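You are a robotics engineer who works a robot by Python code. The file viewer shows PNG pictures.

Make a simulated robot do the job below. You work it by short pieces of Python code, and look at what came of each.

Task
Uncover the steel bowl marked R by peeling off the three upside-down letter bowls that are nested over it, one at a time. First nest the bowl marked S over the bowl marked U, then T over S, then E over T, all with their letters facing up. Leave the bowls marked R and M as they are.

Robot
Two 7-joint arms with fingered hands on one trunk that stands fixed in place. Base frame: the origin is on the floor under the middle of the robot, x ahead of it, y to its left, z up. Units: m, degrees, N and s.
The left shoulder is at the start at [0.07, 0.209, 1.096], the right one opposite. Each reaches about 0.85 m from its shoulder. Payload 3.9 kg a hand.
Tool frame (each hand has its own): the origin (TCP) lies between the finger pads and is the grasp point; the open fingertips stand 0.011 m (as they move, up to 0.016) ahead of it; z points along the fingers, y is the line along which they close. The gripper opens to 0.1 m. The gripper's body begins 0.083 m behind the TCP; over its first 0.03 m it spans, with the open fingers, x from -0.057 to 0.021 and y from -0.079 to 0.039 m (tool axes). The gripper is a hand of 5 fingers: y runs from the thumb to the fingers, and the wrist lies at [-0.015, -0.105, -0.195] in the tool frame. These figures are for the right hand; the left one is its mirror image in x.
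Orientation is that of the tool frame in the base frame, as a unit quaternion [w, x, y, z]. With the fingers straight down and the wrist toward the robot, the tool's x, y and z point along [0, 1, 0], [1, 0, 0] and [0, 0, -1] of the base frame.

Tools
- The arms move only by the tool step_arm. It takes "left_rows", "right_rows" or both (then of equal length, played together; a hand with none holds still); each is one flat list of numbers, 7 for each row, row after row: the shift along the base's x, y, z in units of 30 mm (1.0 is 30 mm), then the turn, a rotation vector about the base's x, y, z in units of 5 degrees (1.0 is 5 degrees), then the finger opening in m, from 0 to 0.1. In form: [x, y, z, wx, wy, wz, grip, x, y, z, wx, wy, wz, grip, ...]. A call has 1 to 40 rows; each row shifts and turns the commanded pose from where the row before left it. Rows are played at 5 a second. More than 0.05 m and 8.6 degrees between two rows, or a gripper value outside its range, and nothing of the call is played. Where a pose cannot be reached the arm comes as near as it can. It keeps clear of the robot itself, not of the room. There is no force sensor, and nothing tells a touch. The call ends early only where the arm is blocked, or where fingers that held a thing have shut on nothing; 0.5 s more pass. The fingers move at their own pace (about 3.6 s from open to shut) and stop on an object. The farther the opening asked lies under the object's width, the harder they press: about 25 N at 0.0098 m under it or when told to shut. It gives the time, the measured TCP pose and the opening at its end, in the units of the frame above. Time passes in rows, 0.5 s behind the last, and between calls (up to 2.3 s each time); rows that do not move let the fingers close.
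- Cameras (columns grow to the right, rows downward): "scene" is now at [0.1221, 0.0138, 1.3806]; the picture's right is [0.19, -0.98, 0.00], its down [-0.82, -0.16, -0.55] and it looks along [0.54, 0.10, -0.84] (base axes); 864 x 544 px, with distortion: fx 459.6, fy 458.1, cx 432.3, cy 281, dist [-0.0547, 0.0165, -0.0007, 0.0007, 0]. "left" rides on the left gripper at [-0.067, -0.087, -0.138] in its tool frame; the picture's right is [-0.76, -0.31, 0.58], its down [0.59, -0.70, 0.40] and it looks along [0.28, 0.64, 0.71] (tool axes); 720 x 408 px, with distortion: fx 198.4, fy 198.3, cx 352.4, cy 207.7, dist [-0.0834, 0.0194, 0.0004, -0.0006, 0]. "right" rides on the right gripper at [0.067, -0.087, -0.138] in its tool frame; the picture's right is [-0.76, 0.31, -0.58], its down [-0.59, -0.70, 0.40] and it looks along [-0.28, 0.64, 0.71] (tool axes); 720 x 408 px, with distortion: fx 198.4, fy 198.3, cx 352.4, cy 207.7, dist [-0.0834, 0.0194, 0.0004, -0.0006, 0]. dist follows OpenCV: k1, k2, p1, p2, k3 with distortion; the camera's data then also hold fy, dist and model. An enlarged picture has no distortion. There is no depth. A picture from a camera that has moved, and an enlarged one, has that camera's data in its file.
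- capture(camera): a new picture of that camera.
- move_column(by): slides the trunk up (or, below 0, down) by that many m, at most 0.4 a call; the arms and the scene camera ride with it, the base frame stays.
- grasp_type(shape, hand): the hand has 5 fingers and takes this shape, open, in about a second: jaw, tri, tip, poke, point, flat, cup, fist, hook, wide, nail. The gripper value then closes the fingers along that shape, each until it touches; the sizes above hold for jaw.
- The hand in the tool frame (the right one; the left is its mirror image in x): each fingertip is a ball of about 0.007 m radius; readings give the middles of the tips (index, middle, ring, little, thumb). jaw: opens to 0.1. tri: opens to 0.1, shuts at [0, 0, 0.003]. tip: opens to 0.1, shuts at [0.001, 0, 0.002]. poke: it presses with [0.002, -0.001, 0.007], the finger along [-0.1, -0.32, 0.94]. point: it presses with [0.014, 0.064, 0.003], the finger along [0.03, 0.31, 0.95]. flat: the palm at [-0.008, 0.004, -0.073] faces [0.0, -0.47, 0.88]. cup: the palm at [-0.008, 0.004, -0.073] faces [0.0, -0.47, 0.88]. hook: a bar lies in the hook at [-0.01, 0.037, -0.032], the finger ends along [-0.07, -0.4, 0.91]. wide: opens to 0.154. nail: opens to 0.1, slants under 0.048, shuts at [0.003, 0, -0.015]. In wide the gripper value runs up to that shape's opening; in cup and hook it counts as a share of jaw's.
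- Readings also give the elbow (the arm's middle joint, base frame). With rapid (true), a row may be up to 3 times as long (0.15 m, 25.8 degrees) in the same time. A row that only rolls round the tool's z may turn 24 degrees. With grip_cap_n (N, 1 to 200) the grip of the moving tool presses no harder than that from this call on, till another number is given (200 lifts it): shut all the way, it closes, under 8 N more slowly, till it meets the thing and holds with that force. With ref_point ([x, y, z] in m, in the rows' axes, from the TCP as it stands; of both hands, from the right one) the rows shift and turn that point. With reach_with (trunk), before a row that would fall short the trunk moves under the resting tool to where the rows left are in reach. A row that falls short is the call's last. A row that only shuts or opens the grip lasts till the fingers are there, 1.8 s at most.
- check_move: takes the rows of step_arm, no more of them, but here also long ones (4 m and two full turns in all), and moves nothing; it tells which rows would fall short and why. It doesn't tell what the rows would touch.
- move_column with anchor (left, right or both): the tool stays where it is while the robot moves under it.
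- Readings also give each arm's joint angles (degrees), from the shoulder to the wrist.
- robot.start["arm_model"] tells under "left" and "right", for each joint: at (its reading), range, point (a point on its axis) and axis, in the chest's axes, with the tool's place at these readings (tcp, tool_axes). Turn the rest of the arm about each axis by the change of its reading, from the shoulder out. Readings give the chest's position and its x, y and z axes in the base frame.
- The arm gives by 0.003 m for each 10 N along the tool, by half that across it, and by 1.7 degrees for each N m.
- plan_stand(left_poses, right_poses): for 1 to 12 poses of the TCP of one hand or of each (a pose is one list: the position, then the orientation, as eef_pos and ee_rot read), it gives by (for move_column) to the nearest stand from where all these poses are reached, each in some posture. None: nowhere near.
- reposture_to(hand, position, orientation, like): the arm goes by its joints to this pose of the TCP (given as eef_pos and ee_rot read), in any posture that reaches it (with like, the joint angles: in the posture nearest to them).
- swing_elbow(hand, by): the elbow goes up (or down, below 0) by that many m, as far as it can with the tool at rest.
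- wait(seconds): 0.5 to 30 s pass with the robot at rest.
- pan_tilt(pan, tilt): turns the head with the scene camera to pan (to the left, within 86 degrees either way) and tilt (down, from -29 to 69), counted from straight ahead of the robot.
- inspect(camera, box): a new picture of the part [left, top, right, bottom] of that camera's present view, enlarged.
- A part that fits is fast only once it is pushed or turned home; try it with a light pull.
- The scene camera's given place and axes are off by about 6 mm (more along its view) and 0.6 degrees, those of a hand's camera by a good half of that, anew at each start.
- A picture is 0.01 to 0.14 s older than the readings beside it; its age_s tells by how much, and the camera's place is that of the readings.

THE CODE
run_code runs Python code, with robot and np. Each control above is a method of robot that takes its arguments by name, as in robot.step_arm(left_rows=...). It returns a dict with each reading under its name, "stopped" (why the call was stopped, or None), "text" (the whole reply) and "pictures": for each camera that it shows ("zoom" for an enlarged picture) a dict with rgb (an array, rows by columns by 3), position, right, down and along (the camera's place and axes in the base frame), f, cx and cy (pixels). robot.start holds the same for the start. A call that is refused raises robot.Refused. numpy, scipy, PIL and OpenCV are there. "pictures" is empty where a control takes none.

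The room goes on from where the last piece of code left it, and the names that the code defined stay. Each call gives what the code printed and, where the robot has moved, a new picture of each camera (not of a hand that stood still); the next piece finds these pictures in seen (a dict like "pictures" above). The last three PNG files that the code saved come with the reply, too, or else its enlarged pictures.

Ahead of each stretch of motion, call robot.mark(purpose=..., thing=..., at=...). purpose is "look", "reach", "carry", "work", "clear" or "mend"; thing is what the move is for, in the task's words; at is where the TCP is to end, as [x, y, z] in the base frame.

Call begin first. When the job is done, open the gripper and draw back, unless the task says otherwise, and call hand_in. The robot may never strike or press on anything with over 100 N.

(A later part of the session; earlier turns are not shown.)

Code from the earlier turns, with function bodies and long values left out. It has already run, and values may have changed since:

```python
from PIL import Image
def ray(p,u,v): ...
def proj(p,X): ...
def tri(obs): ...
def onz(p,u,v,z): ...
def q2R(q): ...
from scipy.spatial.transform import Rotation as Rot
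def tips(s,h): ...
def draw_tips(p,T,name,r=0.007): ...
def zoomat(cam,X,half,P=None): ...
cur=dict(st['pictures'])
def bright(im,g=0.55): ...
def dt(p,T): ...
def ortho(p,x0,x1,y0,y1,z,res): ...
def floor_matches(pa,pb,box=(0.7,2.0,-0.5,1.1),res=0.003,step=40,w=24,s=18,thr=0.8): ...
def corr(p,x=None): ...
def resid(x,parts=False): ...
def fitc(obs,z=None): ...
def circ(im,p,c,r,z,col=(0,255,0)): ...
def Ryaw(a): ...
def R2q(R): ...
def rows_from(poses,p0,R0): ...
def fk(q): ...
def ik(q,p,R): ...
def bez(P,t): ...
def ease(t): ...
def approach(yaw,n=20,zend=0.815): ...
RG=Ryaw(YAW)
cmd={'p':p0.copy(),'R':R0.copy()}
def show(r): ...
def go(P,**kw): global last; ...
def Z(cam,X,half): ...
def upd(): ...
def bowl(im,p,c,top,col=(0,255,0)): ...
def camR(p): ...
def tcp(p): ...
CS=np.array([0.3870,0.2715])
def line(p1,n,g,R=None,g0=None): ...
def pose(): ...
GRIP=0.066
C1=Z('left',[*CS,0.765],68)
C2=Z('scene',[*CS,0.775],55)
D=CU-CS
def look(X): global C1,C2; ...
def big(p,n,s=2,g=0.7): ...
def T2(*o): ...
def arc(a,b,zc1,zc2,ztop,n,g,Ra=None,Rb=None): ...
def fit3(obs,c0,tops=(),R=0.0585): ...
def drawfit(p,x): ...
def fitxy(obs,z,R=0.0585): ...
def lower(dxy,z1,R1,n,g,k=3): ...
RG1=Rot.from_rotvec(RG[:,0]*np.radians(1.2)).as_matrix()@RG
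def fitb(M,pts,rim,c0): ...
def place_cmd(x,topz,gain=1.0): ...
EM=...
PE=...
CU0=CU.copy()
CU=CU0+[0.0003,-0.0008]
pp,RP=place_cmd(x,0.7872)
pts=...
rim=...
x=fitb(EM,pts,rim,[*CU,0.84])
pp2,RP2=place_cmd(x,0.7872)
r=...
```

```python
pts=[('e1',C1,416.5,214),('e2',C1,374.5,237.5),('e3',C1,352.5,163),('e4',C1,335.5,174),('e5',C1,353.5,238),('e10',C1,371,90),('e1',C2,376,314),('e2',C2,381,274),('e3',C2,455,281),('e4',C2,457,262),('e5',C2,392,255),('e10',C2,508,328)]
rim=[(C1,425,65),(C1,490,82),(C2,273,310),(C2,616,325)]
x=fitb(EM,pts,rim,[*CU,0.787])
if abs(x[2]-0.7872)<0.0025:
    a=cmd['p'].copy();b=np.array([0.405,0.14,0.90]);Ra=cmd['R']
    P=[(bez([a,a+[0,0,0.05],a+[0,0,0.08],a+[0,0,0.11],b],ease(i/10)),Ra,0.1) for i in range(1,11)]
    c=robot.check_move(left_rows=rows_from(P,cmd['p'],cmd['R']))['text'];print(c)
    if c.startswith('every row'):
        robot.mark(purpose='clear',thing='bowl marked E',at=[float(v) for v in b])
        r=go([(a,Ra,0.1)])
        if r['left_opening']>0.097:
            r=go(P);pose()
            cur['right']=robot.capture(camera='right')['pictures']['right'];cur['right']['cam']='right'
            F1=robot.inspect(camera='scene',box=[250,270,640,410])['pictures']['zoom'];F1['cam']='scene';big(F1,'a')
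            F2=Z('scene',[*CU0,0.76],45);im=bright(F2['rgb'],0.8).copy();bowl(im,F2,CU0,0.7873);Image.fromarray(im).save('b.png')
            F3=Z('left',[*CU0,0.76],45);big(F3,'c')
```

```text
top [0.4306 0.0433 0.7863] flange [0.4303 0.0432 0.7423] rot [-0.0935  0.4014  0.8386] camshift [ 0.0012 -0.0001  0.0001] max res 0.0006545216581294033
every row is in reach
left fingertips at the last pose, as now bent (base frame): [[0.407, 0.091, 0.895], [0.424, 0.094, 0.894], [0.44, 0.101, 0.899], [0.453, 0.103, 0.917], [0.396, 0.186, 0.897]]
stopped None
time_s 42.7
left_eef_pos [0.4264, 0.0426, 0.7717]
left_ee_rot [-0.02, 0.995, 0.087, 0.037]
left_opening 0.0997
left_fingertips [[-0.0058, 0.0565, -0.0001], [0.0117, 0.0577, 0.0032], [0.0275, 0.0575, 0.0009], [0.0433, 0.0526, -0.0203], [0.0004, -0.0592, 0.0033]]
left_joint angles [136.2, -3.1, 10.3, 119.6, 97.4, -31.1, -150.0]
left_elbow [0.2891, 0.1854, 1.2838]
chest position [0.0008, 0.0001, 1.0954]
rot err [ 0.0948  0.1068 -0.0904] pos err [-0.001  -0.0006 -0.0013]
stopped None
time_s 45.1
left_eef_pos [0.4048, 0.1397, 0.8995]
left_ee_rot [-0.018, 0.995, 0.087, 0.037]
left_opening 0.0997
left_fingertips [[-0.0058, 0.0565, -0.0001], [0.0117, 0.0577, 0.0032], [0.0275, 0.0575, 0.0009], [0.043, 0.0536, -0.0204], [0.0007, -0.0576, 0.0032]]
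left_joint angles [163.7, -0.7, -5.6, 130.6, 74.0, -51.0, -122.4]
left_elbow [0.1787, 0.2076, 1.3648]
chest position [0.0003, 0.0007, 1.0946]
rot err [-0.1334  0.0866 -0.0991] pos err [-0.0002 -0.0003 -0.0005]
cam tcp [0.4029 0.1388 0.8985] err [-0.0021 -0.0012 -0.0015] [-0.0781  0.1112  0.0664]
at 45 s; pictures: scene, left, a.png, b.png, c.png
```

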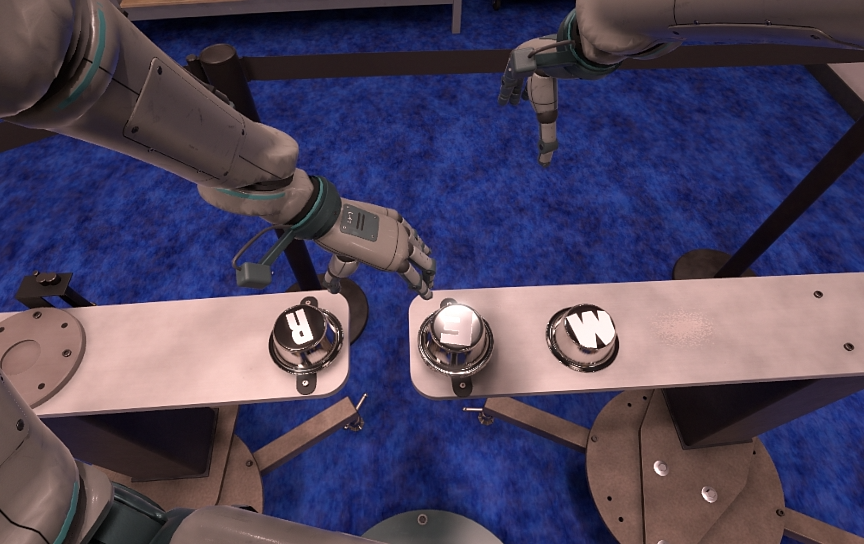

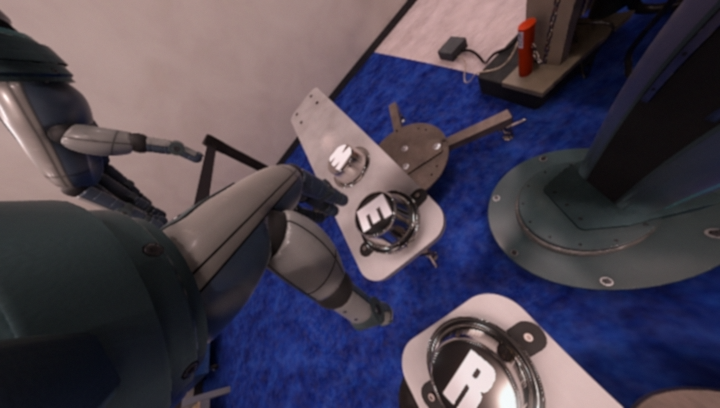

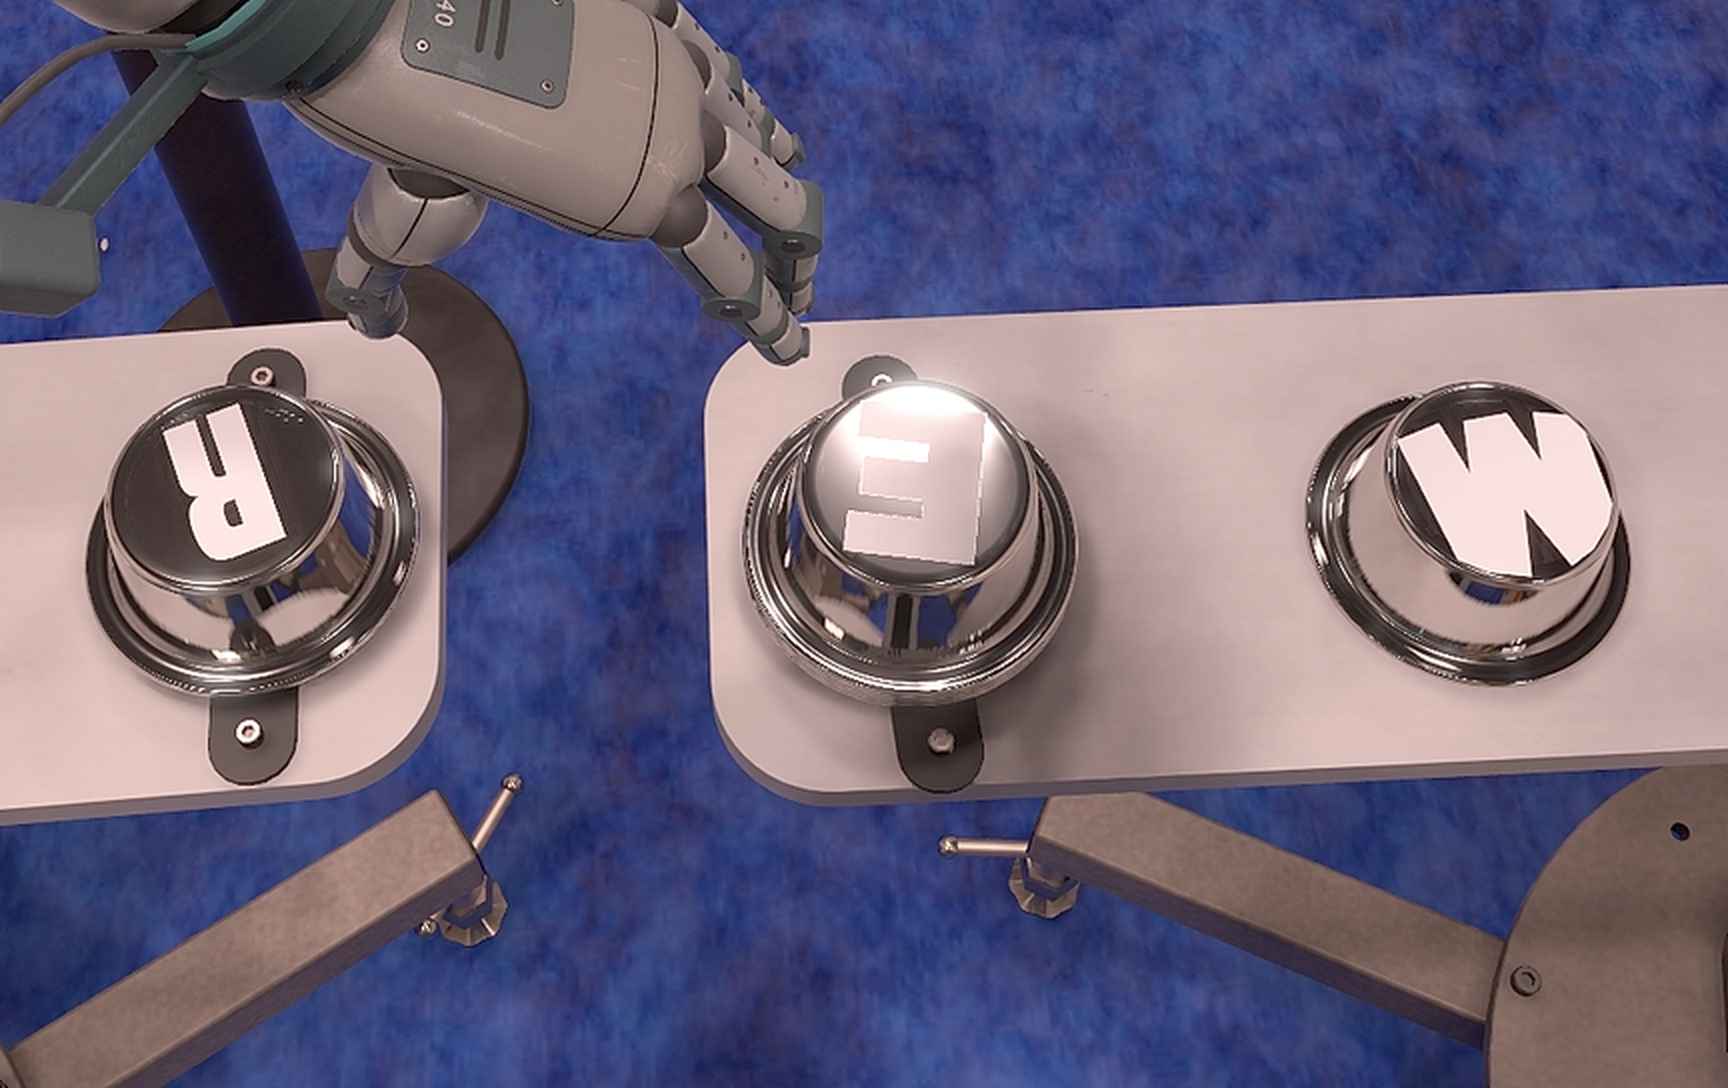

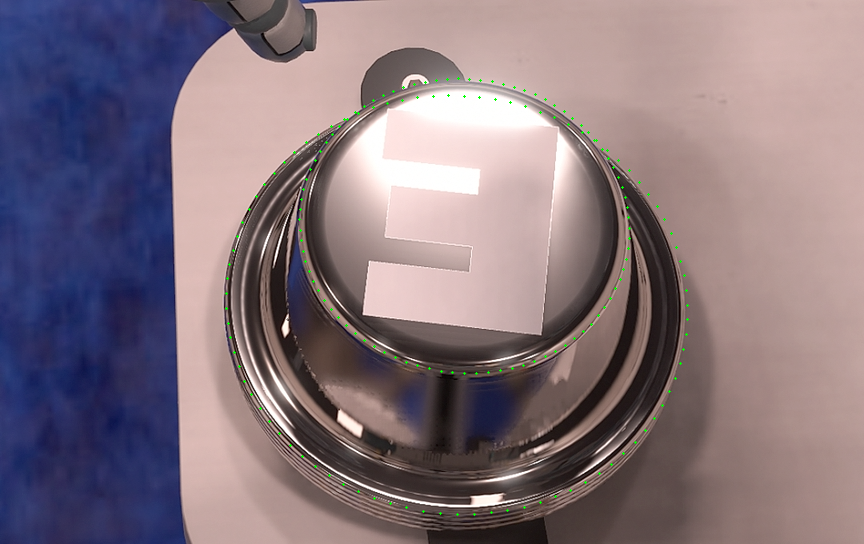

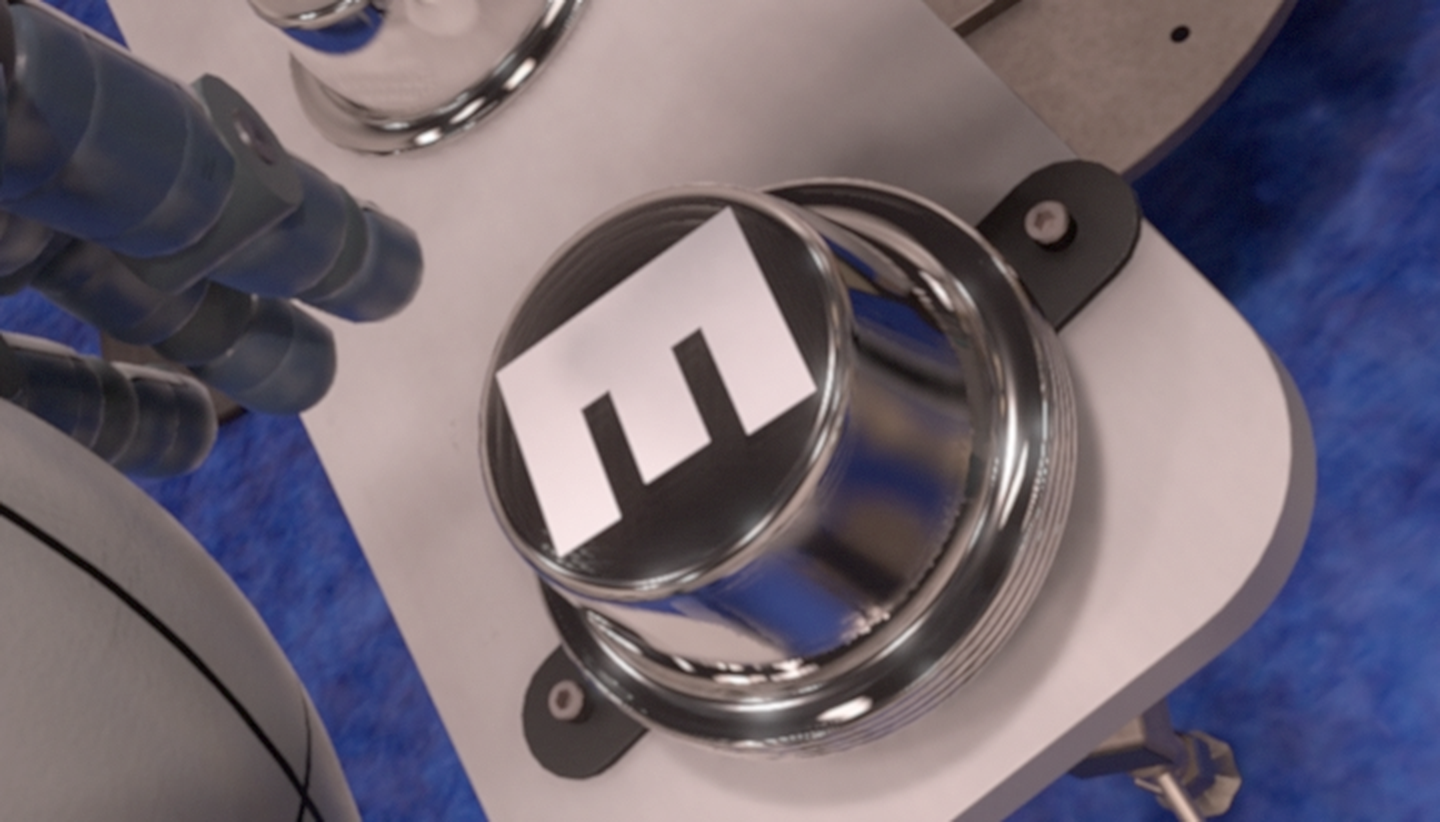

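Request:
hand_in()

```text
Handed in.
```

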